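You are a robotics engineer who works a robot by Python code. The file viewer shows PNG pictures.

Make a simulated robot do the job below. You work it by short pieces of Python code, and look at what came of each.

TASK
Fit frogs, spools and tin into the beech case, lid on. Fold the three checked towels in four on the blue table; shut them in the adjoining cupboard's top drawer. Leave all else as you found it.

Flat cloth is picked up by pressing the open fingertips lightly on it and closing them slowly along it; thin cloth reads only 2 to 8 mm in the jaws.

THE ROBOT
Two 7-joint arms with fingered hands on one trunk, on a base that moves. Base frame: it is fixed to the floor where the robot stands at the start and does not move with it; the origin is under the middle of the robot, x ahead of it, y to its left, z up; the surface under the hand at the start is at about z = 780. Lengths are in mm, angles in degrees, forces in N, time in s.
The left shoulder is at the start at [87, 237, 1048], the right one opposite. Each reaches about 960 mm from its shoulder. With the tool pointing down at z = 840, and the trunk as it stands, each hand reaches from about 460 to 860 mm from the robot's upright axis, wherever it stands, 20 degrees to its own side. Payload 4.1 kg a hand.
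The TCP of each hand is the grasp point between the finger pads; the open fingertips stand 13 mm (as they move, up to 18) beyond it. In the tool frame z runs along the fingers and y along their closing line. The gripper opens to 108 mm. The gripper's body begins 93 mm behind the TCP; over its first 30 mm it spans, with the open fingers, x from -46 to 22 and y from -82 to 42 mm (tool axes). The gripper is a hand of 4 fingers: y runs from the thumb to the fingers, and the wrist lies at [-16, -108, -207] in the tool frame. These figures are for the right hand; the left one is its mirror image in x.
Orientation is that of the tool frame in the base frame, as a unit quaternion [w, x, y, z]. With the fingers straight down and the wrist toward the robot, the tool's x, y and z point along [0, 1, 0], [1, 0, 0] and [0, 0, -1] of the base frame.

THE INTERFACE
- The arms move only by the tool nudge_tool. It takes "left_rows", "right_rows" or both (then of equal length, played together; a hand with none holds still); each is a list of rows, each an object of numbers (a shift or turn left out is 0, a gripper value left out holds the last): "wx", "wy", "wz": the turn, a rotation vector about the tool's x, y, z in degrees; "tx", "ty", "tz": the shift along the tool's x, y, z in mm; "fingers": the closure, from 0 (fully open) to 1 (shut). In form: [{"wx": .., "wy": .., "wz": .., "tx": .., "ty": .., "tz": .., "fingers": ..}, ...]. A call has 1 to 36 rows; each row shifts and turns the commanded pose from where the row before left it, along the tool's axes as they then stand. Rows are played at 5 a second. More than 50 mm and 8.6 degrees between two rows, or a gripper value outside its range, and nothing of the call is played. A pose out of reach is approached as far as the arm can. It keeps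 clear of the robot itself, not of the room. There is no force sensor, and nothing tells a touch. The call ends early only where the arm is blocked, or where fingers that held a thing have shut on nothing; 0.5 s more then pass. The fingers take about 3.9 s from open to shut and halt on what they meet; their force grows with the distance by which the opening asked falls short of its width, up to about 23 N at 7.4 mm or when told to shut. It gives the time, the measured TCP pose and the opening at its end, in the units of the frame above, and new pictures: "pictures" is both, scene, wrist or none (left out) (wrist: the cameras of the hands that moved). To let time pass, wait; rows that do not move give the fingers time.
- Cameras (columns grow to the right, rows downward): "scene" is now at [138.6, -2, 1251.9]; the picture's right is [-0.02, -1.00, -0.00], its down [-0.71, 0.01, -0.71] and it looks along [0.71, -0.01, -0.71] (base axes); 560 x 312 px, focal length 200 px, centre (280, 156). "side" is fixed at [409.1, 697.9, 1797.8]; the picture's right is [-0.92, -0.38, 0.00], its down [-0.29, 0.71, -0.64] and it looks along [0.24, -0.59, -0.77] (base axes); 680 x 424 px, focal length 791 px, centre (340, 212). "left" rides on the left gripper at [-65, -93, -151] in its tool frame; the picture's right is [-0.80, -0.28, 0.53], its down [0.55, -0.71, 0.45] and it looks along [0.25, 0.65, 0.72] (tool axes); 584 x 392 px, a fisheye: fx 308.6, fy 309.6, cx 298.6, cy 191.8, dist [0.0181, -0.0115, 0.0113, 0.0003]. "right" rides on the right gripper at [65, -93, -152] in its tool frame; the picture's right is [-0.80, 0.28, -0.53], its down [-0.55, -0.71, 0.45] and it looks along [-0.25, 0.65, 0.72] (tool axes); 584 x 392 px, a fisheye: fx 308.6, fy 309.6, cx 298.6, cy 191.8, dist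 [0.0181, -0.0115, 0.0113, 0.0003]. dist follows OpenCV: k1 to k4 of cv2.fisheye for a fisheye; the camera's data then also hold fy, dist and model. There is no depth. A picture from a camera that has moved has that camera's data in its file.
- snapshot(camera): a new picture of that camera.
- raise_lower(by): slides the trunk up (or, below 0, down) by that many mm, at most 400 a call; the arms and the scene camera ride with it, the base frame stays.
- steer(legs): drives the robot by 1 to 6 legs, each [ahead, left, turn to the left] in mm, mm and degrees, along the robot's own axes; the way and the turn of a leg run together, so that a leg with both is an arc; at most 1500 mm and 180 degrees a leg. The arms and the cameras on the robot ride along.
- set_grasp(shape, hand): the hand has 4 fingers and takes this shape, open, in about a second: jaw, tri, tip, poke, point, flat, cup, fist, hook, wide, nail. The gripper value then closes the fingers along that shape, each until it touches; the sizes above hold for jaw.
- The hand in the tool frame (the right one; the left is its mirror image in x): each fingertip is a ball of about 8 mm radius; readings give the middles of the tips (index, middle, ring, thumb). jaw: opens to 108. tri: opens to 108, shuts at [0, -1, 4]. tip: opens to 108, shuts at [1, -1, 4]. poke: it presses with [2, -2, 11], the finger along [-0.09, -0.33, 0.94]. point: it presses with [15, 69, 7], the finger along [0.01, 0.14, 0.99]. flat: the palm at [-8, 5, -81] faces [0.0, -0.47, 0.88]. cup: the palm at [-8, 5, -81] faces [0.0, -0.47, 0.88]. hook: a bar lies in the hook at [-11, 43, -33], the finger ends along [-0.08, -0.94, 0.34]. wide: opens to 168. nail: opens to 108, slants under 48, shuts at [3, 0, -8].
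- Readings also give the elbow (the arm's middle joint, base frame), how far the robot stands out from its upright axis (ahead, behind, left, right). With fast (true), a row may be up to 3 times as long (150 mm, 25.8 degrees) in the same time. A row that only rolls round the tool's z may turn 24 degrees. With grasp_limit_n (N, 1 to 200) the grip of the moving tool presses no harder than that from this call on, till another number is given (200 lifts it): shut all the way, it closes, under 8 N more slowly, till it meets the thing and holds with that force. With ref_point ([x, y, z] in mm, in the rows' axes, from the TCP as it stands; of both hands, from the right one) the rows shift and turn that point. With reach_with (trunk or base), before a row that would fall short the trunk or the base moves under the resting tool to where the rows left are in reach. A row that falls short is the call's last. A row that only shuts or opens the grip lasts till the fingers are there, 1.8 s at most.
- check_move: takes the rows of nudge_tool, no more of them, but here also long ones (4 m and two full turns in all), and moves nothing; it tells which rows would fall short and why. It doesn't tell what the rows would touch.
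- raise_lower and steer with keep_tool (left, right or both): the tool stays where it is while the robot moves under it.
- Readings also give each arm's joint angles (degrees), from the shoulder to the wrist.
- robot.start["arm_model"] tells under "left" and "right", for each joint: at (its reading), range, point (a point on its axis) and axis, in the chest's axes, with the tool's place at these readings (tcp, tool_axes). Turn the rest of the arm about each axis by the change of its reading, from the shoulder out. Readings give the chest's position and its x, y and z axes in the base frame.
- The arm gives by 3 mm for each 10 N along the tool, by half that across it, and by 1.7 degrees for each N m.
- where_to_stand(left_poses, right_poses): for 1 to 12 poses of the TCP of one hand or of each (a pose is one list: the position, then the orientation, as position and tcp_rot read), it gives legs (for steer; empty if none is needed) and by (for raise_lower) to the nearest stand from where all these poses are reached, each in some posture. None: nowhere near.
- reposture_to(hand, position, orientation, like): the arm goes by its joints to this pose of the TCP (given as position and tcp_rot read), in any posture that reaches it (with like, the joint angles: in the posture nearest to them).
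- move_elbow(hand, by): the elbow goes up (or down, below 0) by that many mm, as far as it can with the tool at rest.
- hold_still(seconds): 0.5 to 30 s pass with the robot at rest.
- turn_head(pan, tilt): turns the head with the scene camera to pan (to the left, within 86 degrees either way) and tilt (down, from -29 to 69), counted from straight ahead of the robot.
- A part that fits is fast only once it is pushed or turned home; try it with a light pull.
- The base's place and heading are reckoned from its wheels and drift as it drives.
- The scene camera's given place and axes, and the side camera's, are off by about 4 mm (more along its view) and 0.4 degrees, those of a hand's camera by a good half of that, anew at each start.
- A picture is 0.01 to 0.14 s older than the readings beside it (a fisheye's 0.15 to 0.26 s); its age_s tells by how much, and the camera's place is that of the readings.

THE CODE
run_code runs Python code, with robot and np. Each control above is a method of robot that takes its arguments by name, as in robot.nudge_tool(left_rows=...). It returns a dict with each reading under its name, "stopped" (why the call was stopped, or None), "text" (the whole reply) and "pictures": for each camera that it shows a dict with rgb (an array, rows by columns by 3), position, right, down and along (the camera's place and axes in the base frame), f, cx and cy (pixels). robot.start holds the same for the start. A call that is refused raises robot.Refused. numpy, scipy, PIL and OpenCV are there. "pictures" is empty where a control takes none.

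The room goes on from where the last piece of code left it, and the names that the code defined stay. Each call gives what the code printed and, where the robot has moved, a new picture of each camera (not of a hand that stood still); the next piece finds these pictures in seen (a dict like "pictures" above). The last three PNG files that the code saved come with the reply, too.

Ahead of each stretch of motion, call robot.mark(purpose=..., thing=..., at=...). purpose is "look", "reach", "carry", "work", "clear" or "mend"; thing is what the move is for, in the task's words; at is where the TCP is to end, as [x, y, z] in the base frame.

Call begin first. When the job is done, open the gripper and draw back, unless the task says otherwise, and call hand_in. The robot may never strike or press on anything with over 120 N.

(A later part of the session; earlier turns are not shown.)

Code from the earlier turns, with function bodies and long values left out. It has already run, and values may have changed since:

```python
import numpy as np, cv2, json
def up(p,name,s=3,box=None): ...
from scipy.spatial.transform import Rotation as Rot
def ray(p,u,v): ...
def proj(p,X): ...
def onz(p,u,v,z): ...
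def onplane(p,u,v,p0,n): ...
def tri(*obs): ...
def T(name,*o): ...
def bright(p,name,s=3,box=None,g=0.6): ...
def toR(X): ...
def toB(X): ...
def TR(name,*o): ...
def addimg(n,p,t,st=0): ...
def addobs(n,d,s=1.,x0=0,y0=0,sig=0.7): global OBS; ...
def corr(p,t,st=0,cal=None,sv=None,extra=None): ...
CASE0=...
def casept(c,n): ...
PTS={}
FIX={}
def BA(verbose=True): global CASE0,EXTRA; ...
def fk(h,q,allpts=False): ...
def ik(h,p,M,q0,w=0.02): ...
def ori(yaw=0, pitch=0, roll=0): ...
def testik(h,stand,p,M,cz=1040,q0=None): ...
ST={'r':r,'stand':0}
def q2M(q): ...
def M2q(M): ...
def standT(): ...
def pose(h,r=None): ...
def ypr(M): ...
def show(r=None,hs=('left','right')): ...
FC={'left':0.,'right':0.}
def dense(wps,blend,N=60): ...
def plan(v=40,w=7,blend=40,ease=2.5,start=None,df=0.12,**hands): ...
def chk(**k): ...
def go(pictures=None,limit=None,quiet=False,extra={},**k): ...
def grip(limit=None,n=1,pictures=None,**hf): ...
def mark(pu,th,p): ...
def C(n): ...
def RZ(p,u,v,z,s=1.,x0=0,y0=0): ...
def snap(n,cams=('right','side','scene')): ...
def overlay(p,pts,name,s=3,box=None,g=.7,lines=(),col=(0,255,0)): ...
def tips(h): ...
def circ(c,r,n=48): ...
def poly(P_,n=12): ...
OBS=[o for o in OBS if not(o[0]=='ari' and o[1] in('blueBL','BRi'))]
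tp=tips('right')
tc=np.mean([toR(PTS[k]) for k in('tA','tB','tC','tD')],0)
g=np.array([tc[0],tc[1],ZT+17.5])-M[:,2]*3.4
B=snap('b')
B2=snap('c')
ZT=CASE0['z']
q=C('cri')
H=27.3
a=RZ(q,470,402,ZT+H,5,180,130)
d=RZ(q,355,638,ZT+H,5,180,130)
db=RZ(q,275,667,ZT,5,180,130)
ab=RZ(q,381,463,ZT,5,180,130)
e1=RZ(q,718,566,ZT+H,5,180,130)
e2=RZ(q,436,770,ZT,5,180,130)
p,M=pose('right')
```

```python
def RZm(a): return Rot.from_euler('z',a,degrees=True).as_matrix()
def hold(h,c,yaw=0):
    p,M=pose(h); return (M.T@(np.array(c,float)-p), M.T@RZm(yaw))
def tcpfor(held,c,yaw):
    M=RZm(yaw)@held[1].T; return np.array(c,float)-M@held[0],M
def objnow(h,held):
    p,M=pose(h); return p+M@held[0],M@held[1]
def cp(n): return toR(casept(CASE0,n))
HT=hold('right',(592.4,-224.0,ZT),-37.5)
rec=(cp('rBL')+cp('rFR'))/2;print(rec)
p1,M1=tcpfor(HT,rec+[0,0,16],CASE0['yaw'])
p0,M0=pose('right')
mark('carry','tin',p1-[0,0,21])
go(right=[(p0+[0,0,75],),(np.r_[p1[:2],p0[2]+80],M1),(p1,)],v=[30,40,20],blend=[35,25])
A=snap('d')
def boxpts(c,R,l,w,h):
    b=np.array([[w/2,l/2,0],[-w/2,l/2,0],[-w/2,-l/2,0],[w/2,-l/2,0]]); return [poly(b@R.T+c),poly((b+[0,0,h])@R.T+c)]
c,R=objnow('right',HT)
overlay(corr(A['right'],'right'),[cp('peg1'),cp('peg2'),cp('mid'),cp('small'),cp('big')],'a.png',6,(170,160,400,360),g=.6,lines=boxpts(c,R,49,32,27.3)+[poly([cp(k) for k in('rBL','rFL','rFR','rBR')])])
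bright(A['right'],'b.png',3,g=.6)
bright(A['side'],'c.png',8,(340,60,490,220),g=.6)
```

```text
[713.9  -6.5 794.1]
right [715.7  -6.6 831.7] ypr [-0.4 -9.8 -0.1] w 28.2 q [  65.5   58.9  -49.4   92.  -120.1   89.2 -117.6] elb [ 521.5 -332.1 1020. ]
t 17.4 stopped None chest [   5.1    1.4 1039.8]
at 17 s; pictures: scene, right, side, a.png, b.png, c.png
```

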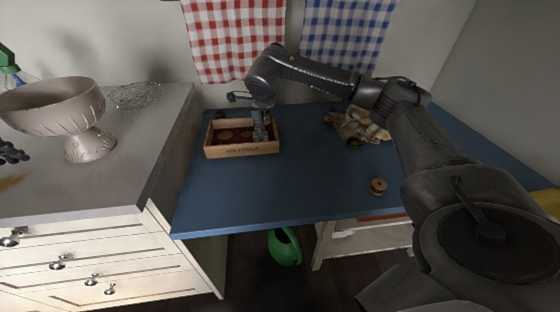

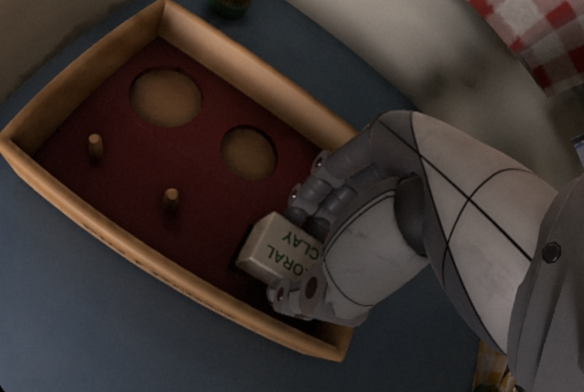

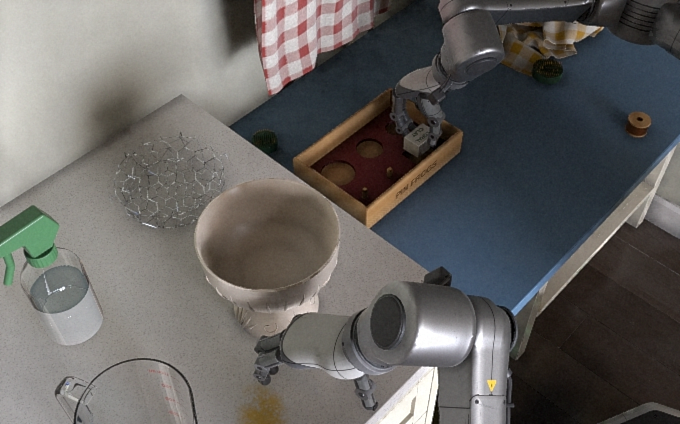

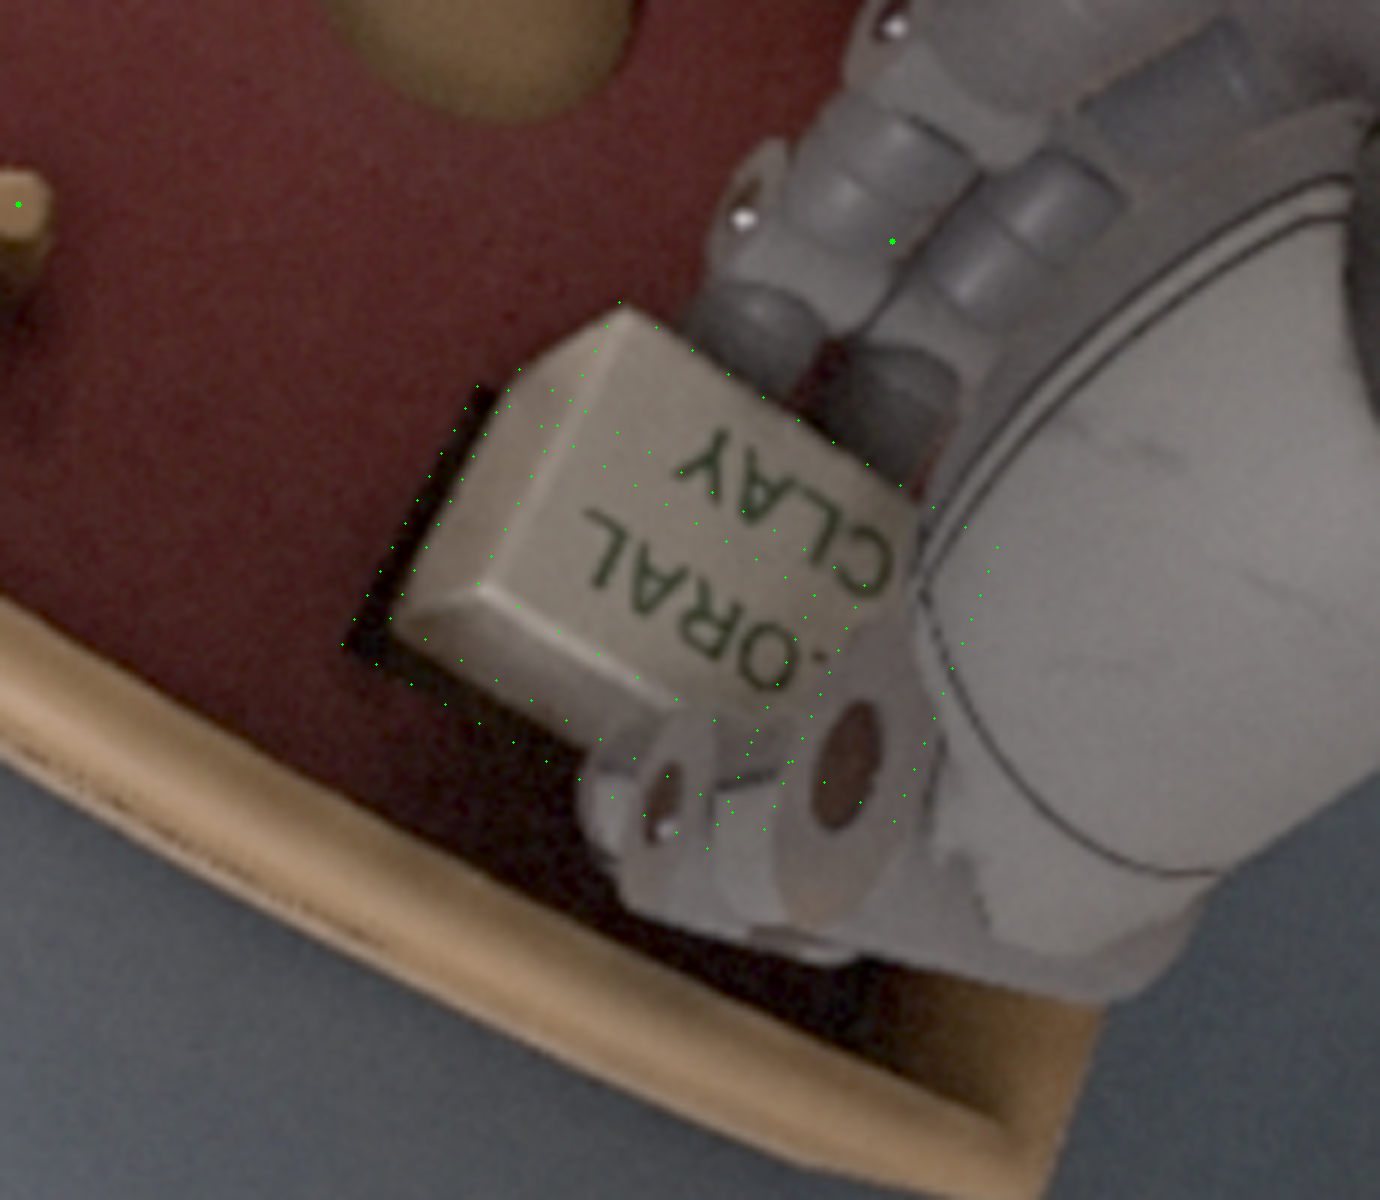

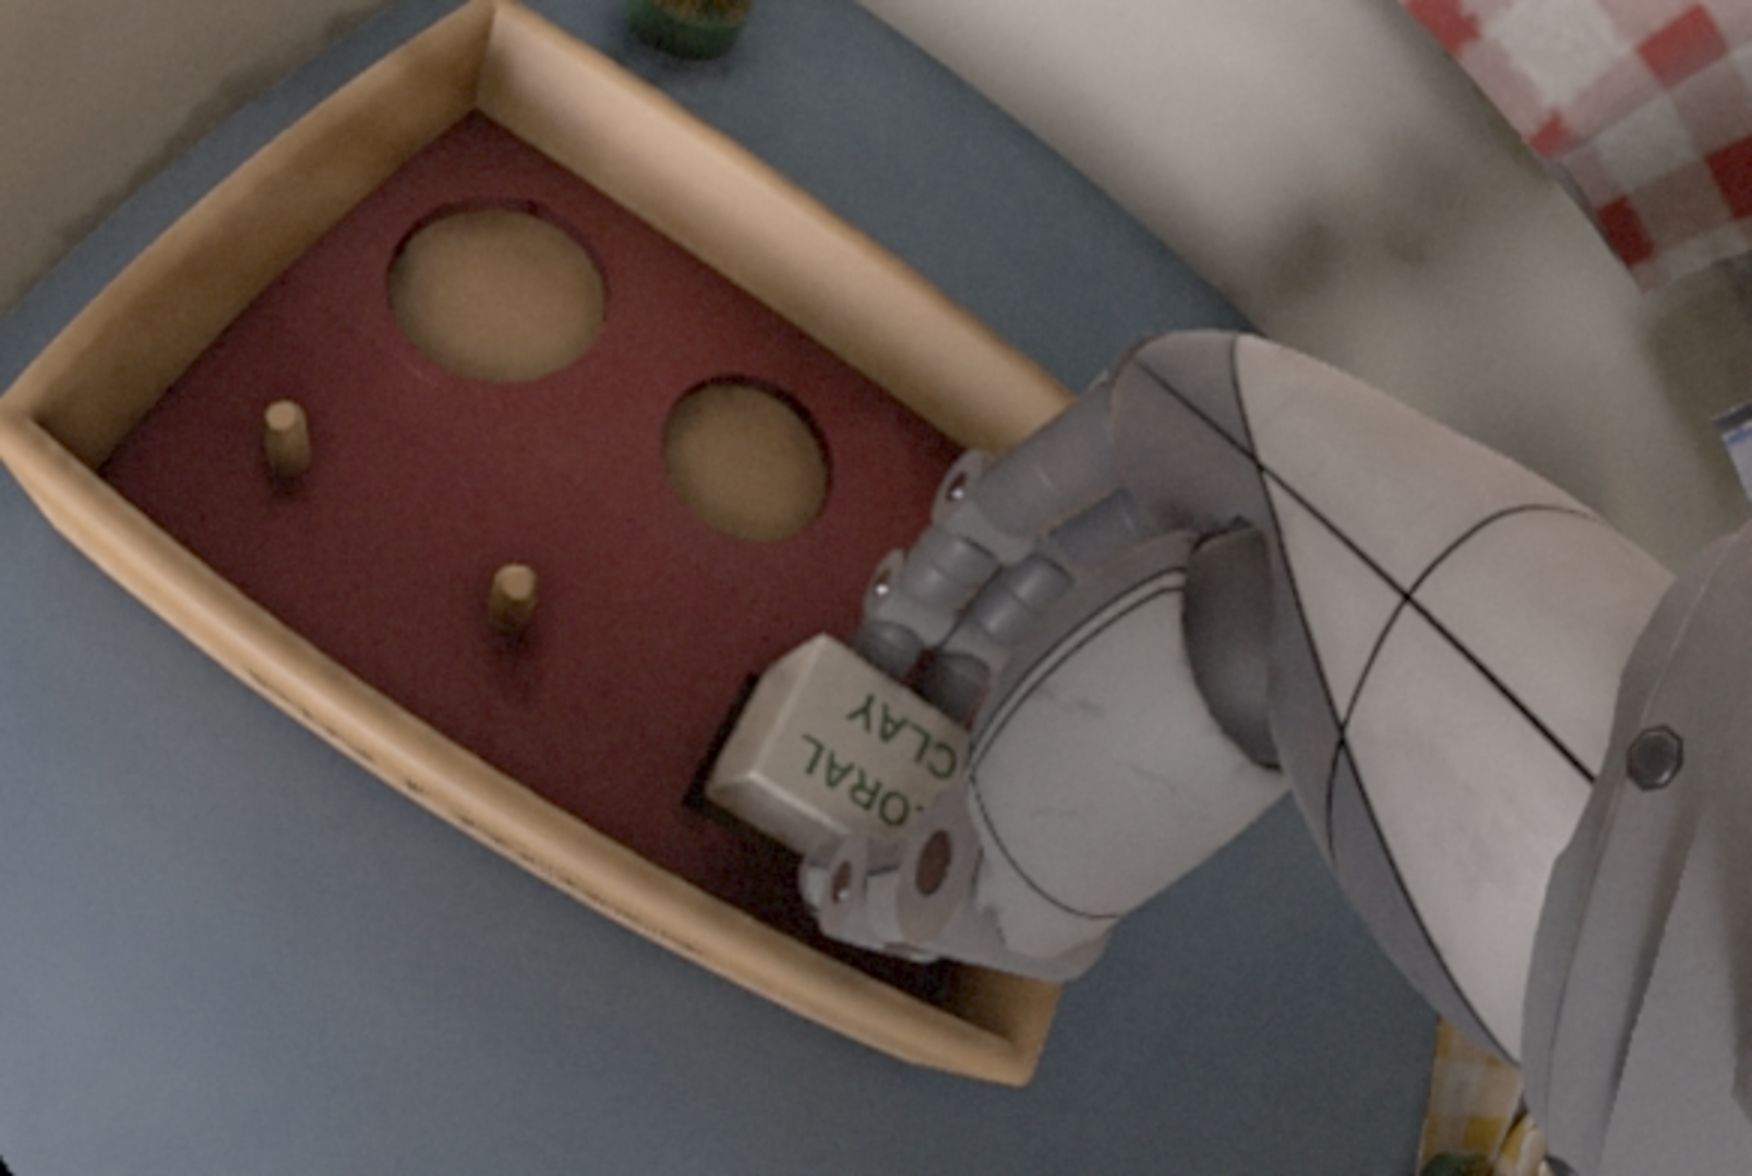

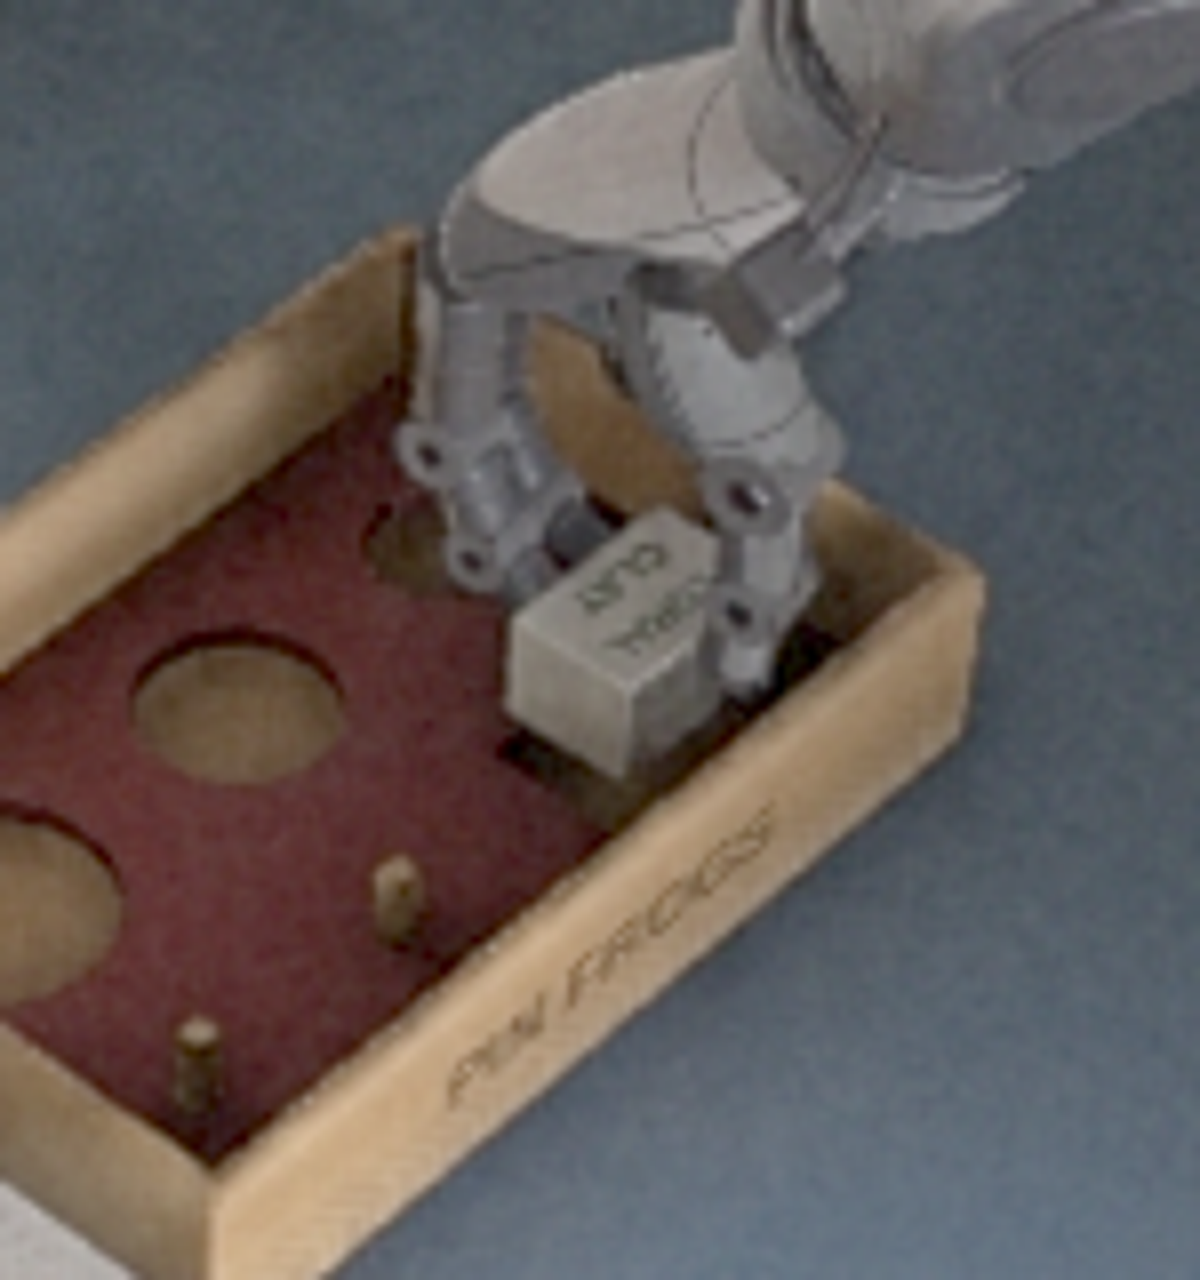

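```python
addobs('dri',dict(rBL=(477,385),rFL=(345,648),peg2=(18,203),uA=(622,305),uD=(482,590),uDb=(390,630),uAb=(515,372)),6,170,160,sig=.4)
addobs('dri',dict(peg1=(285,415),BLi=(475,108),big=(498,290),mid=(748,457),FRt=(1030,1087)),3,sig=.5)
addobs('sd',dict(uA=(510,622),uD=(628,690),uDb=(622,780),uAb=(507,710)),8,340,60,sig=.5)
BA()
for k in('uA','uD','uDb','uAb'): print(k,toR(PTS[k]))
for k in('rBL','rFL','rFR','rBR'): print(k,cp(k))
print(RZ(C('sd'),665,505,837.5,8,340,60), RZ(C('dri'),918,505,837.5,6,170,160),RZ(C('dri'),583,750,810.2,6,170,160))
print(objnow('right',HT)[0],tips('right'))
```

```text
cal {'scene': array([ 3.79,  2.07,  6.58, -0.13,  0.19,  0.22]), 'side': array([-0.82,  0.11,  1.8 ,  0.06, -0.53, -0.06]), 'right': array([-0.69,  0.34, -0.93,  0.11,  0.03,  0.12]), 'left': array([ 0.,  0., -0.,  0., -0.,  0.])} stand {0: array([0., 0., 0.])}
{'x': 751.3, 'y': 57.0, 'yaw': -0.5, 'z': 782.5, 'L': 247.7, 'W': 166.9, 'H': 50.3, 'wall': 6.5, 'felt': 11.7, 'bx': 30.0, 'by': 69.5, 'mx': 31.2, 'my': -10.5, 'sx': 31.6, 'sy': -80.1, 'p1x': -38.8, 'p1y': 79.5, 'p2x': -38.8, 'p2y': 17.2, 'ph': 32.8, 'rx0': -54.9, 'rx1': -19.0, 'ry0': -38.1, 'ry1': -89.3}
{'blueBL': array([ 878.6, -166.2,  964. ]), 'cntBR': array([1022. ,  253.6,  909.4]), 'cntFR': array([404.1, 254.3, 912.9]), 'redBL': array([874.6, 186.7, 955.6]), 'redBR': array([ 873.3, -106. ,  966.5]), 'spool1': array([ 466.5, -328.1,  808.8]), 'spool2': array([ 820.7, -295.2,  807.8]), 'tA': array([ 620.8, -215.1,  811.6]), 'tB': array([ 592.8, -256.5,  809.2]), 'tC': array([ 565.9, -236. ,  810.8]), 'tCb': array([ 566.1, -236.1,  782.5]), 'tD': array([ 595.9, -198.3,  807.9]), 'tDb': array([ 595.9, -197.4,  782.6]), 'tabBR': array([1009.8, -876.8,  782.5]), 'tabFL': array([405. , 234.8, 782.5]), 'uA': array([730.4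,  18.4, 836.1]), 'uAb': array([728.6,  19.7, 811.7]), 'uD': array([696.9,  19.1, 838.8]), 'uDb': array([696.1,  19.2, 812.1])}
bad [('rc', 'cntBR', array([ 3.7, -0.4])), ('sc', 'spool2', array([1.3, 0.8])), ('ari', 'a_i', array([-0.9,  2.3]))] cost 57.56962581278499 144
uA [730.4  18.4 836.1]
uD [696.9  19.1 838.8]
uDb [696.1  19.2 812.1]
uAb [728.6  19.7 811.7]
rBL [732.   19.  794.2]
rFL [696.1  19.3 794.2]
rFR [695.7 -31.9 794.2]
rBR [731.5 -32.2 794.2]
[728.2 -31.  837.5] [728.6 -19.3 837.5] [695.5  -6.1 810.2]
[713.3  -5.6 810.6] [[735.9   3.6 824.3]
 [734.5 -16.4 823.7]
 [722.6 -34.3 902.3]
 [689.2  -8.3 833. ]]
at 17 s; pictures: none, as the robot has not moved
```

```python
p,M=pose('right')
t=p+[1.3,-1.2,-20.5]
mark('carry','tin',t)
go(right=[(p+[1.3,-1.2,-8],),(t,)],v=[8,5],blend=3,ease=1.5)
print(tips('right'))
A=snap('e')
bright(A['right'],'a.png',6,(170,160,400,360),g=.6)
bright(A['side'],'c.png',8,(340,60,490,220),g=.6)
```

```text
right [717.2  -8.2 811.2] ypr [-0.4 -9.7  0. ] w 27.8 q [  63.4   58.3  -49.1   91.9 -121.7   87.8 -117.7] elb [ 519.9 -333.7 1007. ]
t 18.9 stopped None chest [   5.     1.4 1039. ]
[[737.4   2.1 803.8]
 [736.  -17.9 803.2]
 [724.1 -36.  881.7]
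 [690.8  -9.8 812.5]]
at 19 s; pictures: scene, right, side, a.png, c.png
```

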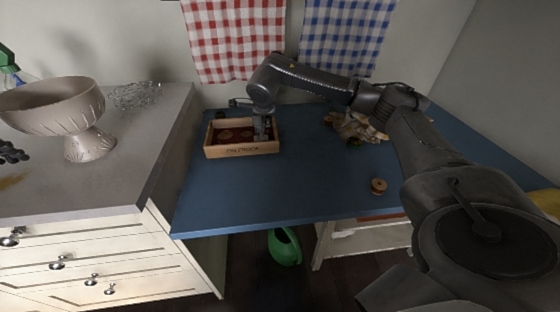

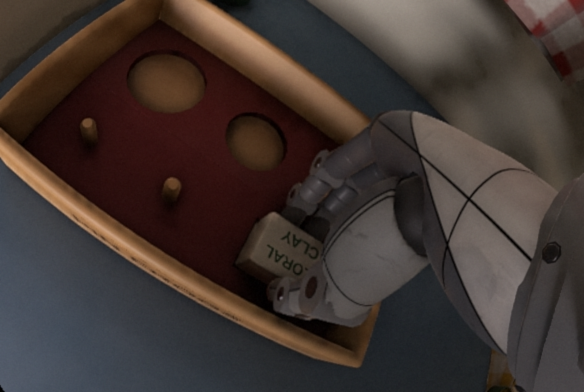

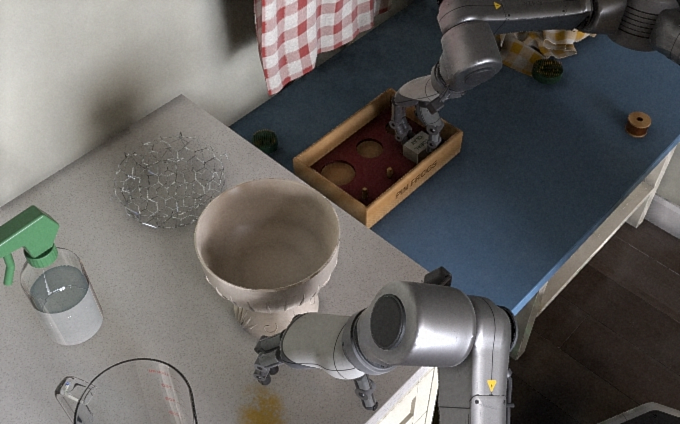

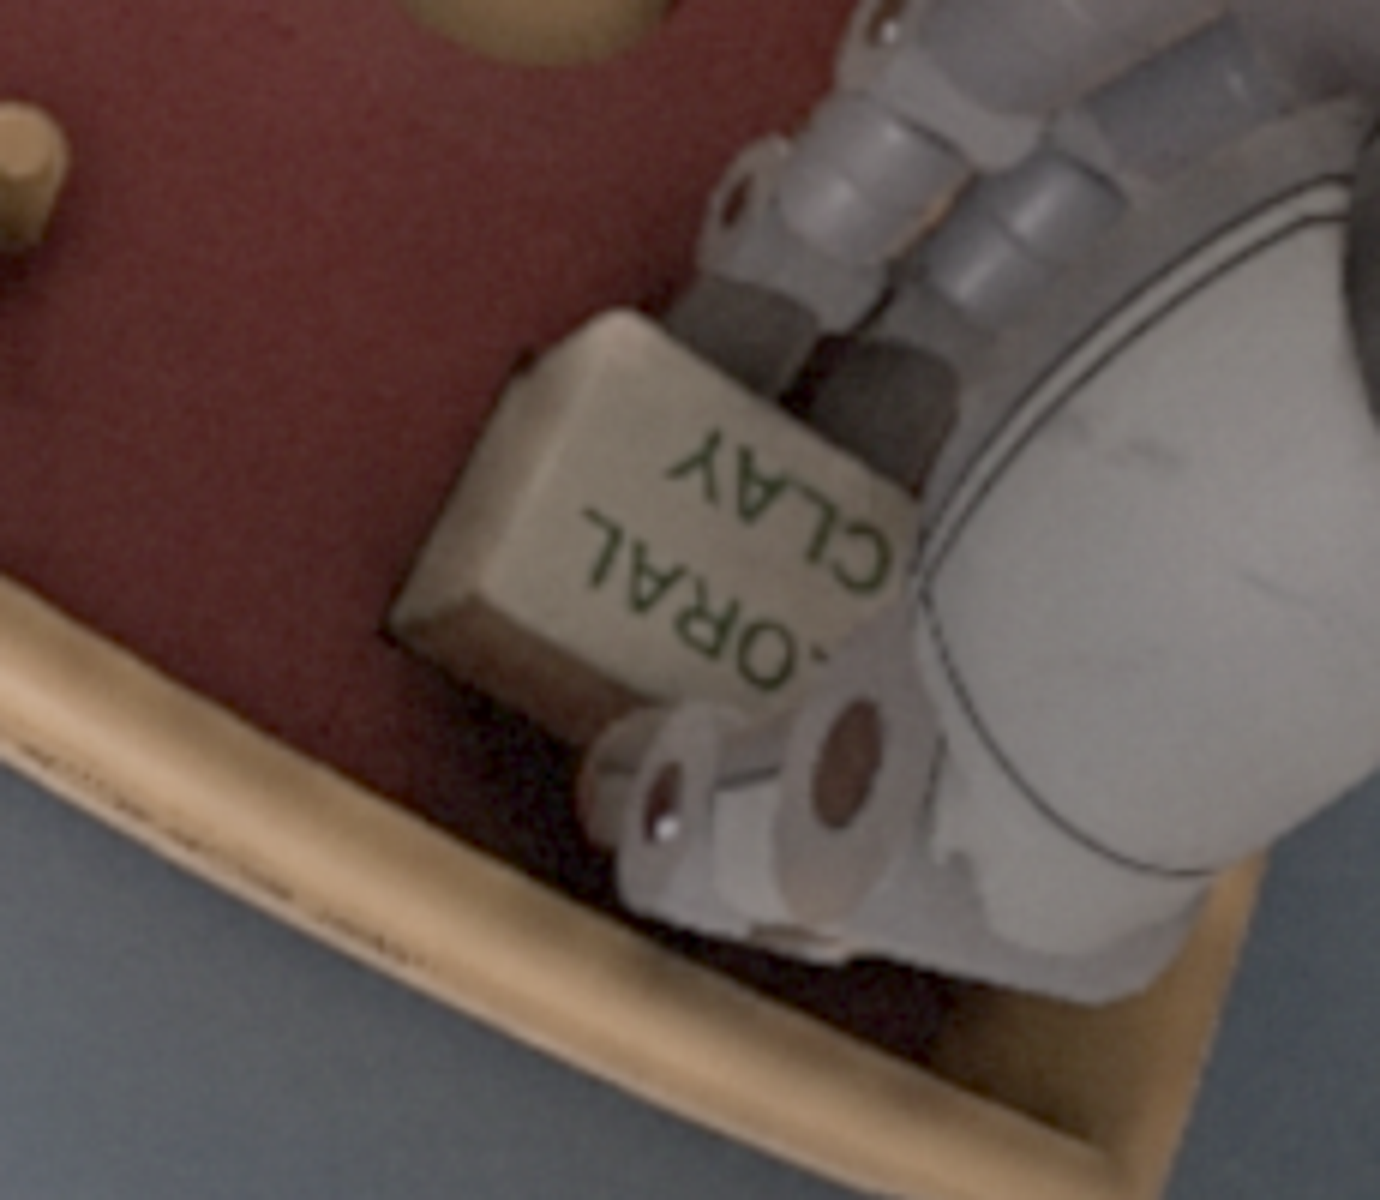

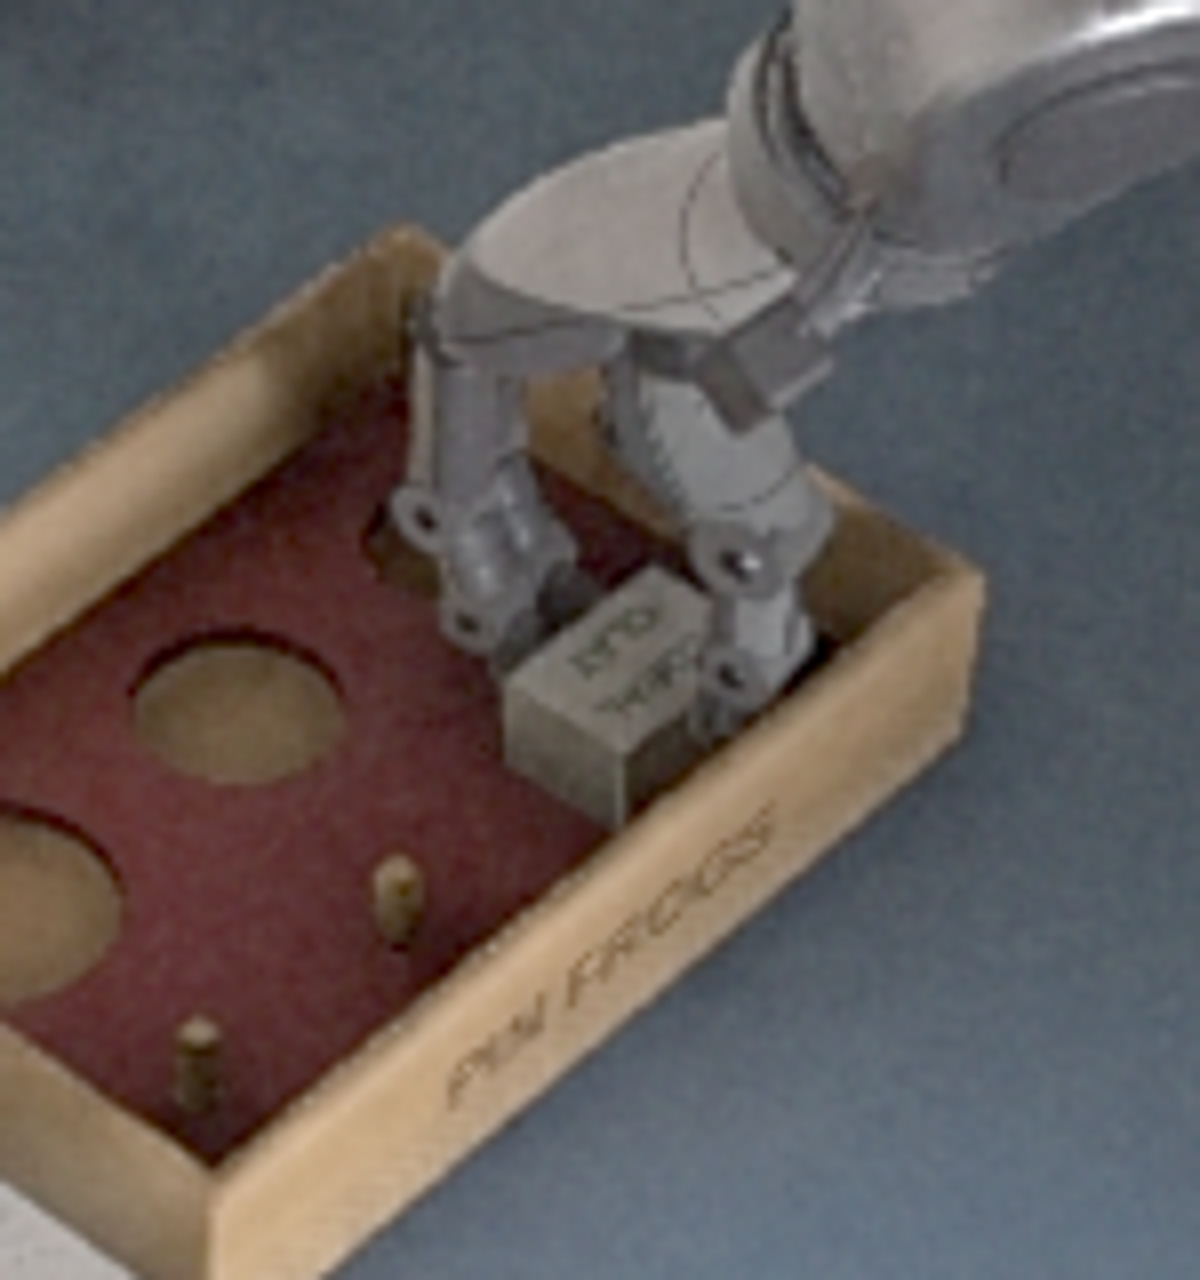

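```python
bf=RZ(C('sd'),646,462,ZT+10,6,440,0); print('big frog approx',bf, RZ(C('sd'),646,505,ZT,6,440,0),RZ(C('sd'),553,425,ZT+18,6,440,0),RZ(C('sd'),740,420,ZT+18,6,440,0))
p,M=pose('right')
mark('clear','tin',p+[2,0,50])
r=robot.nudge_tool(right_rows=[dict(ty=1.2,fingers=0.66),dict(ty=0.8,fingers=0.66),dict(fingers=0.66)]);ST['r']=r;FC['right']=.66
print(r['right_grip_width'])
p,M=pose('right')
hv=np.array([664,-338,875.])
chk(right=[(p+[0,0,60],),(hv,ori(35,4),.25),(hv-[0,0,78],)])
go(right=[(p+[0,0,50],)],v=20)
A=snap('f')
bright(A['right'],'a.png',4,(60,100,400,392),g=.6)
bright(A['side'],'c.png',8,(340,60,490,220),g=.6)
```

```text
big frog approx [ 661.2 -332.1  792.4] [ 654.6 -325.6  782.4] [ 689.1 -318.1  800.4] [ 646.5 -360.9  800.4]
35.5
14 rows: right hand would fall short: row 10, 11, 12 (row 10: joint 7 at its end (1 is at the shoulder); short by 34.0 mm and 4.0 degrees; another posture of the arm reaches the last pose; with reach_with the robot looks for a place from which the rows are in reach)
right fingertips at the last pose, as now bent (base frame): [[526.0, -533.0, 795.0], [532.0, -551.0, 794.0], [503.0, -577.0, 868.0], [477.0, -559.0, 792.0]]
right [719.1  -8.  860.8] ypr [-0.4 -9.8 -0.1] w 35.8 q [  67.7   59.4  -48.    91.  -118.5   91.5 -119.2] elb [ 523.  -330.4 1033. ]
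t 21.5 stopped None chest [   5.     1.4 1038.9]
at 22 s; pictures: scene, right, side, a.png, c.png
```

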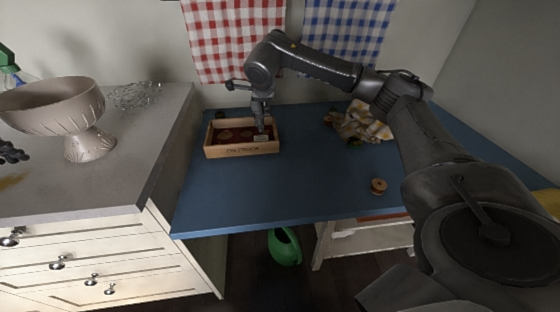

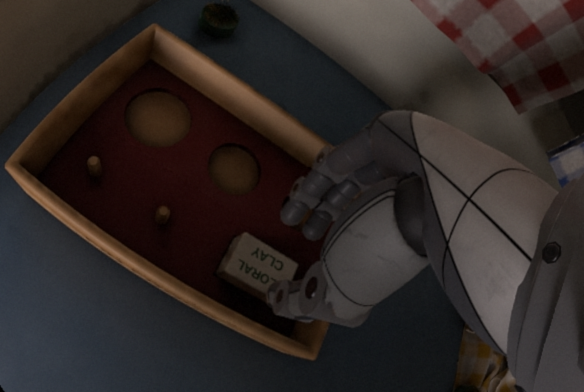

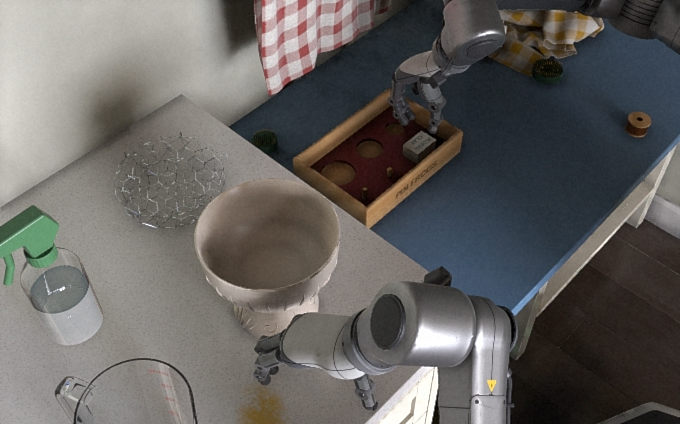

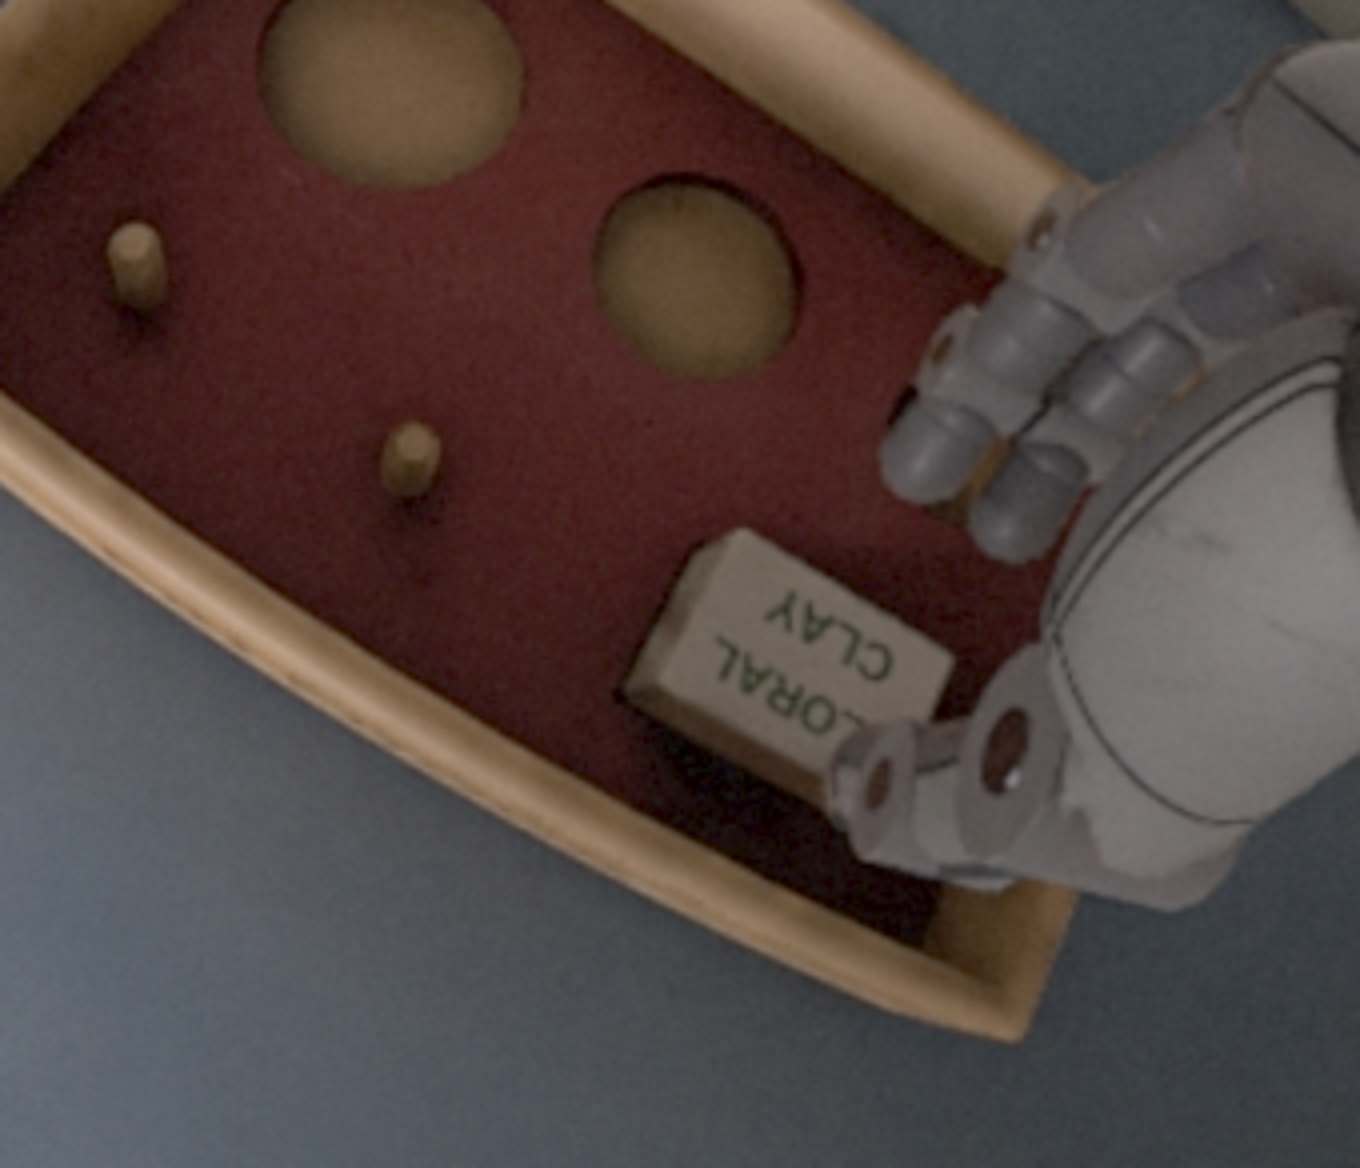

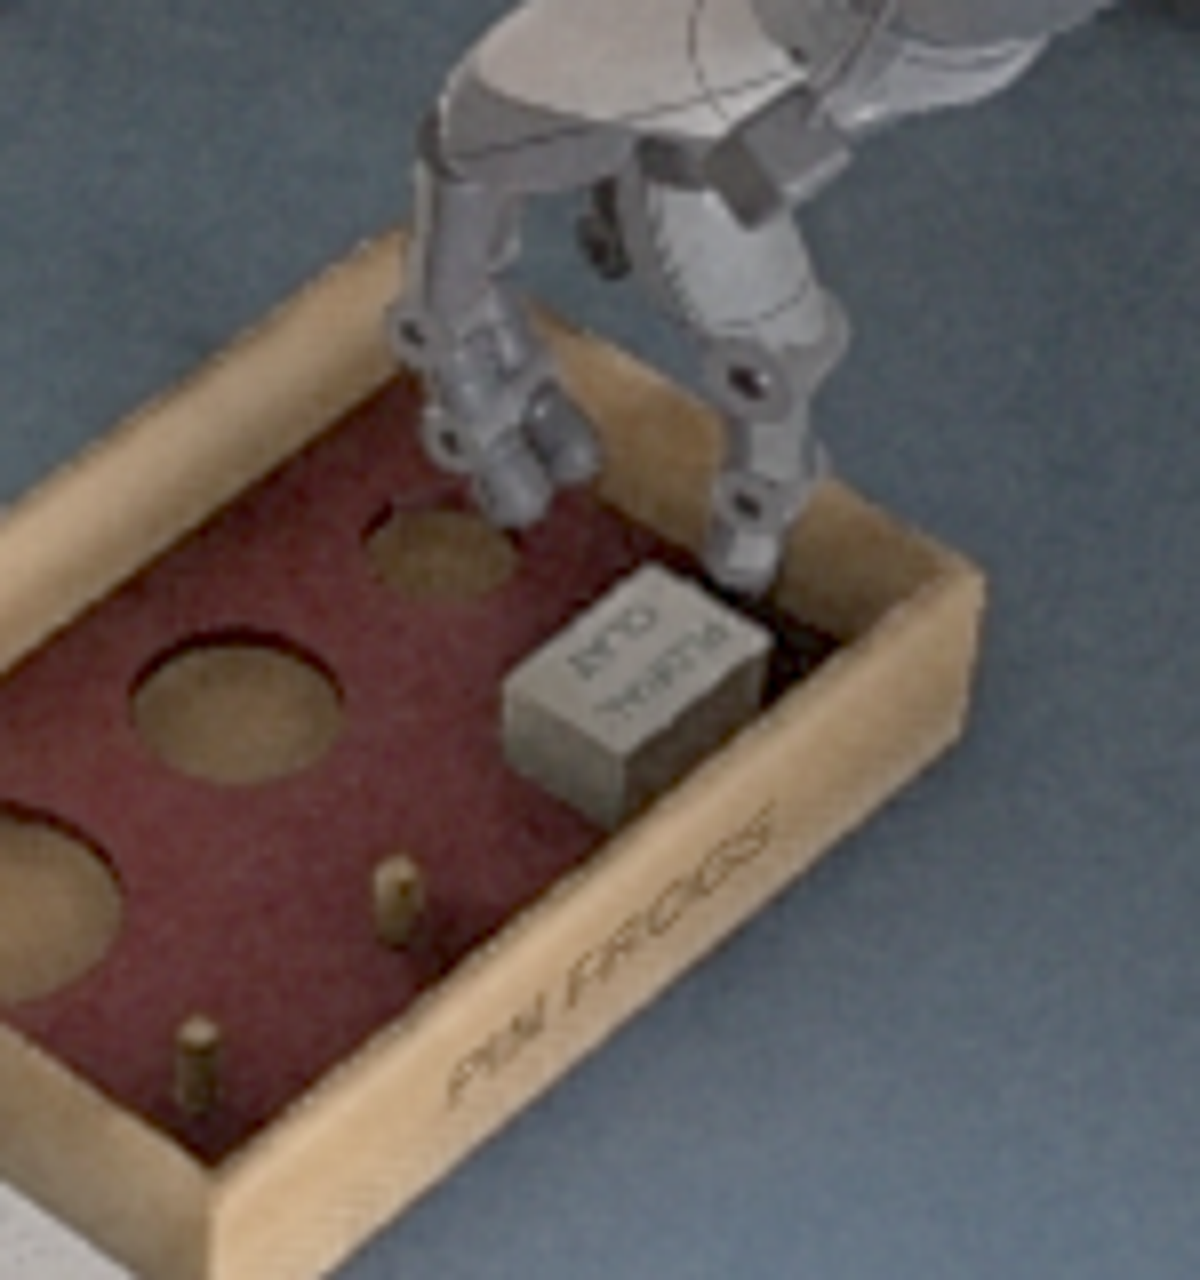

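```python
p,M=pose('right')
hv=np.array([667,-339,870.])
for y in(20,12,5): chk(right=[(p+[0,-40,20],),(hv,ori(y,4),.25),(hv-[0,0,73],)])
b=cp('big');print(b)
for y in(45,38): chk(right=[(hv,ori(10,4),.25),(b+[0,0,80],ori(y,4)),(b+[0,0,15],)])
```

```text
13 rows: right hand would fall short: row 11 (row 11: joint 7 at its end (1 is at the shoulder); short by 21.0 mm and 0.0 degrees; another posture of the arm reaches the last pose; with reach_with the robot looks for a place from which the rows are in reach)
right fingertips at the last pose, as now bent (base frame): [[534.0, -541.0, 795.0], [534.0, -560.0, 794.0], [496.0, -578.0, 856.0], [481.0, -553.0, 792.0]]
13 rows: every row is in reach
right fingertips at the last pose, as now bent (base frame): [[535.0, -544.0, 795.0], [533.0, -563.0, 794.0], [492.0, -576.0, 856.0], [481.0, -549.0, 792.0]]
13 rows: every row is in reach
right fingertips at the last pose, as now bent (base frame): [[535.0, -548.0, 795.0], [531.0, -567.0, 794.0], [489.0, -574.0, 856.0], [481.0, -546.0, 792.0]]
[781.9 126.2 794.2]
24 rows: every row is in reach
right fingertips at the last pose, as now bent (base frame): [[796.0, -134.0, 808.0], [805.0, -151.0, 807.0], [777.0, -183.0, 869.0], [753.0, -167.0, 805.0]]
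24 rows: every row is in reach
right fingertips at the last pose, as now bent (base frame): [[798.0, -137.0, 808.0], [805.0, -154.0, 807.0], [774.0, -183.0, 869.0], [752.0, -164.0, 805.0]]
at 22 s; pictures: scene, side
```

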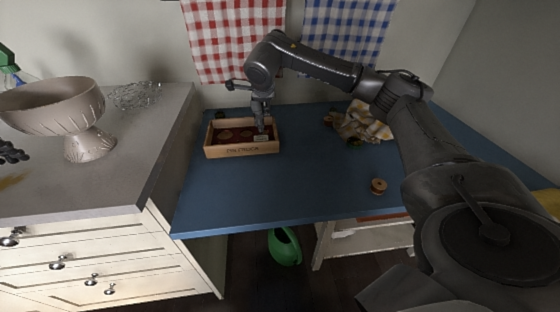

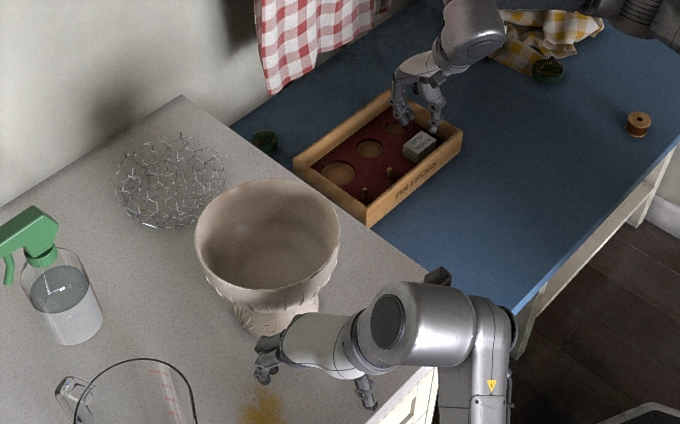

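```python
hv=np.array([667,-339,855.])
mark('reach','big frog',hv)
go(right=[(p+[-10,-80,20],None,.55),(hv+[0,40,18],ori(10,4),.3),(hv,ori(10,4),.28)])
A=snap('g')
bright(A['right'],'a.png',5,(120,100,400,360),g=.6)
bright(A['right'],'b.png',3,g=.6)
bright(A['side'],'c.png',10,(500,20,600,110),g=.6)
```

```text
right [ 667.7 -339.1  854.7] ypr [10.3  3.7 -0.1] w 76.5 q [  27.8  115.8  -47.6  105.7  -87.6   28.3 -153.8] elb [ 284.1 -525.9 1193. ]
t 24.8 stopped None chest [   4.2   -0.  1038.9]
at 25 s; pictures: scene, right, side, a.png, b.png, c.png
```

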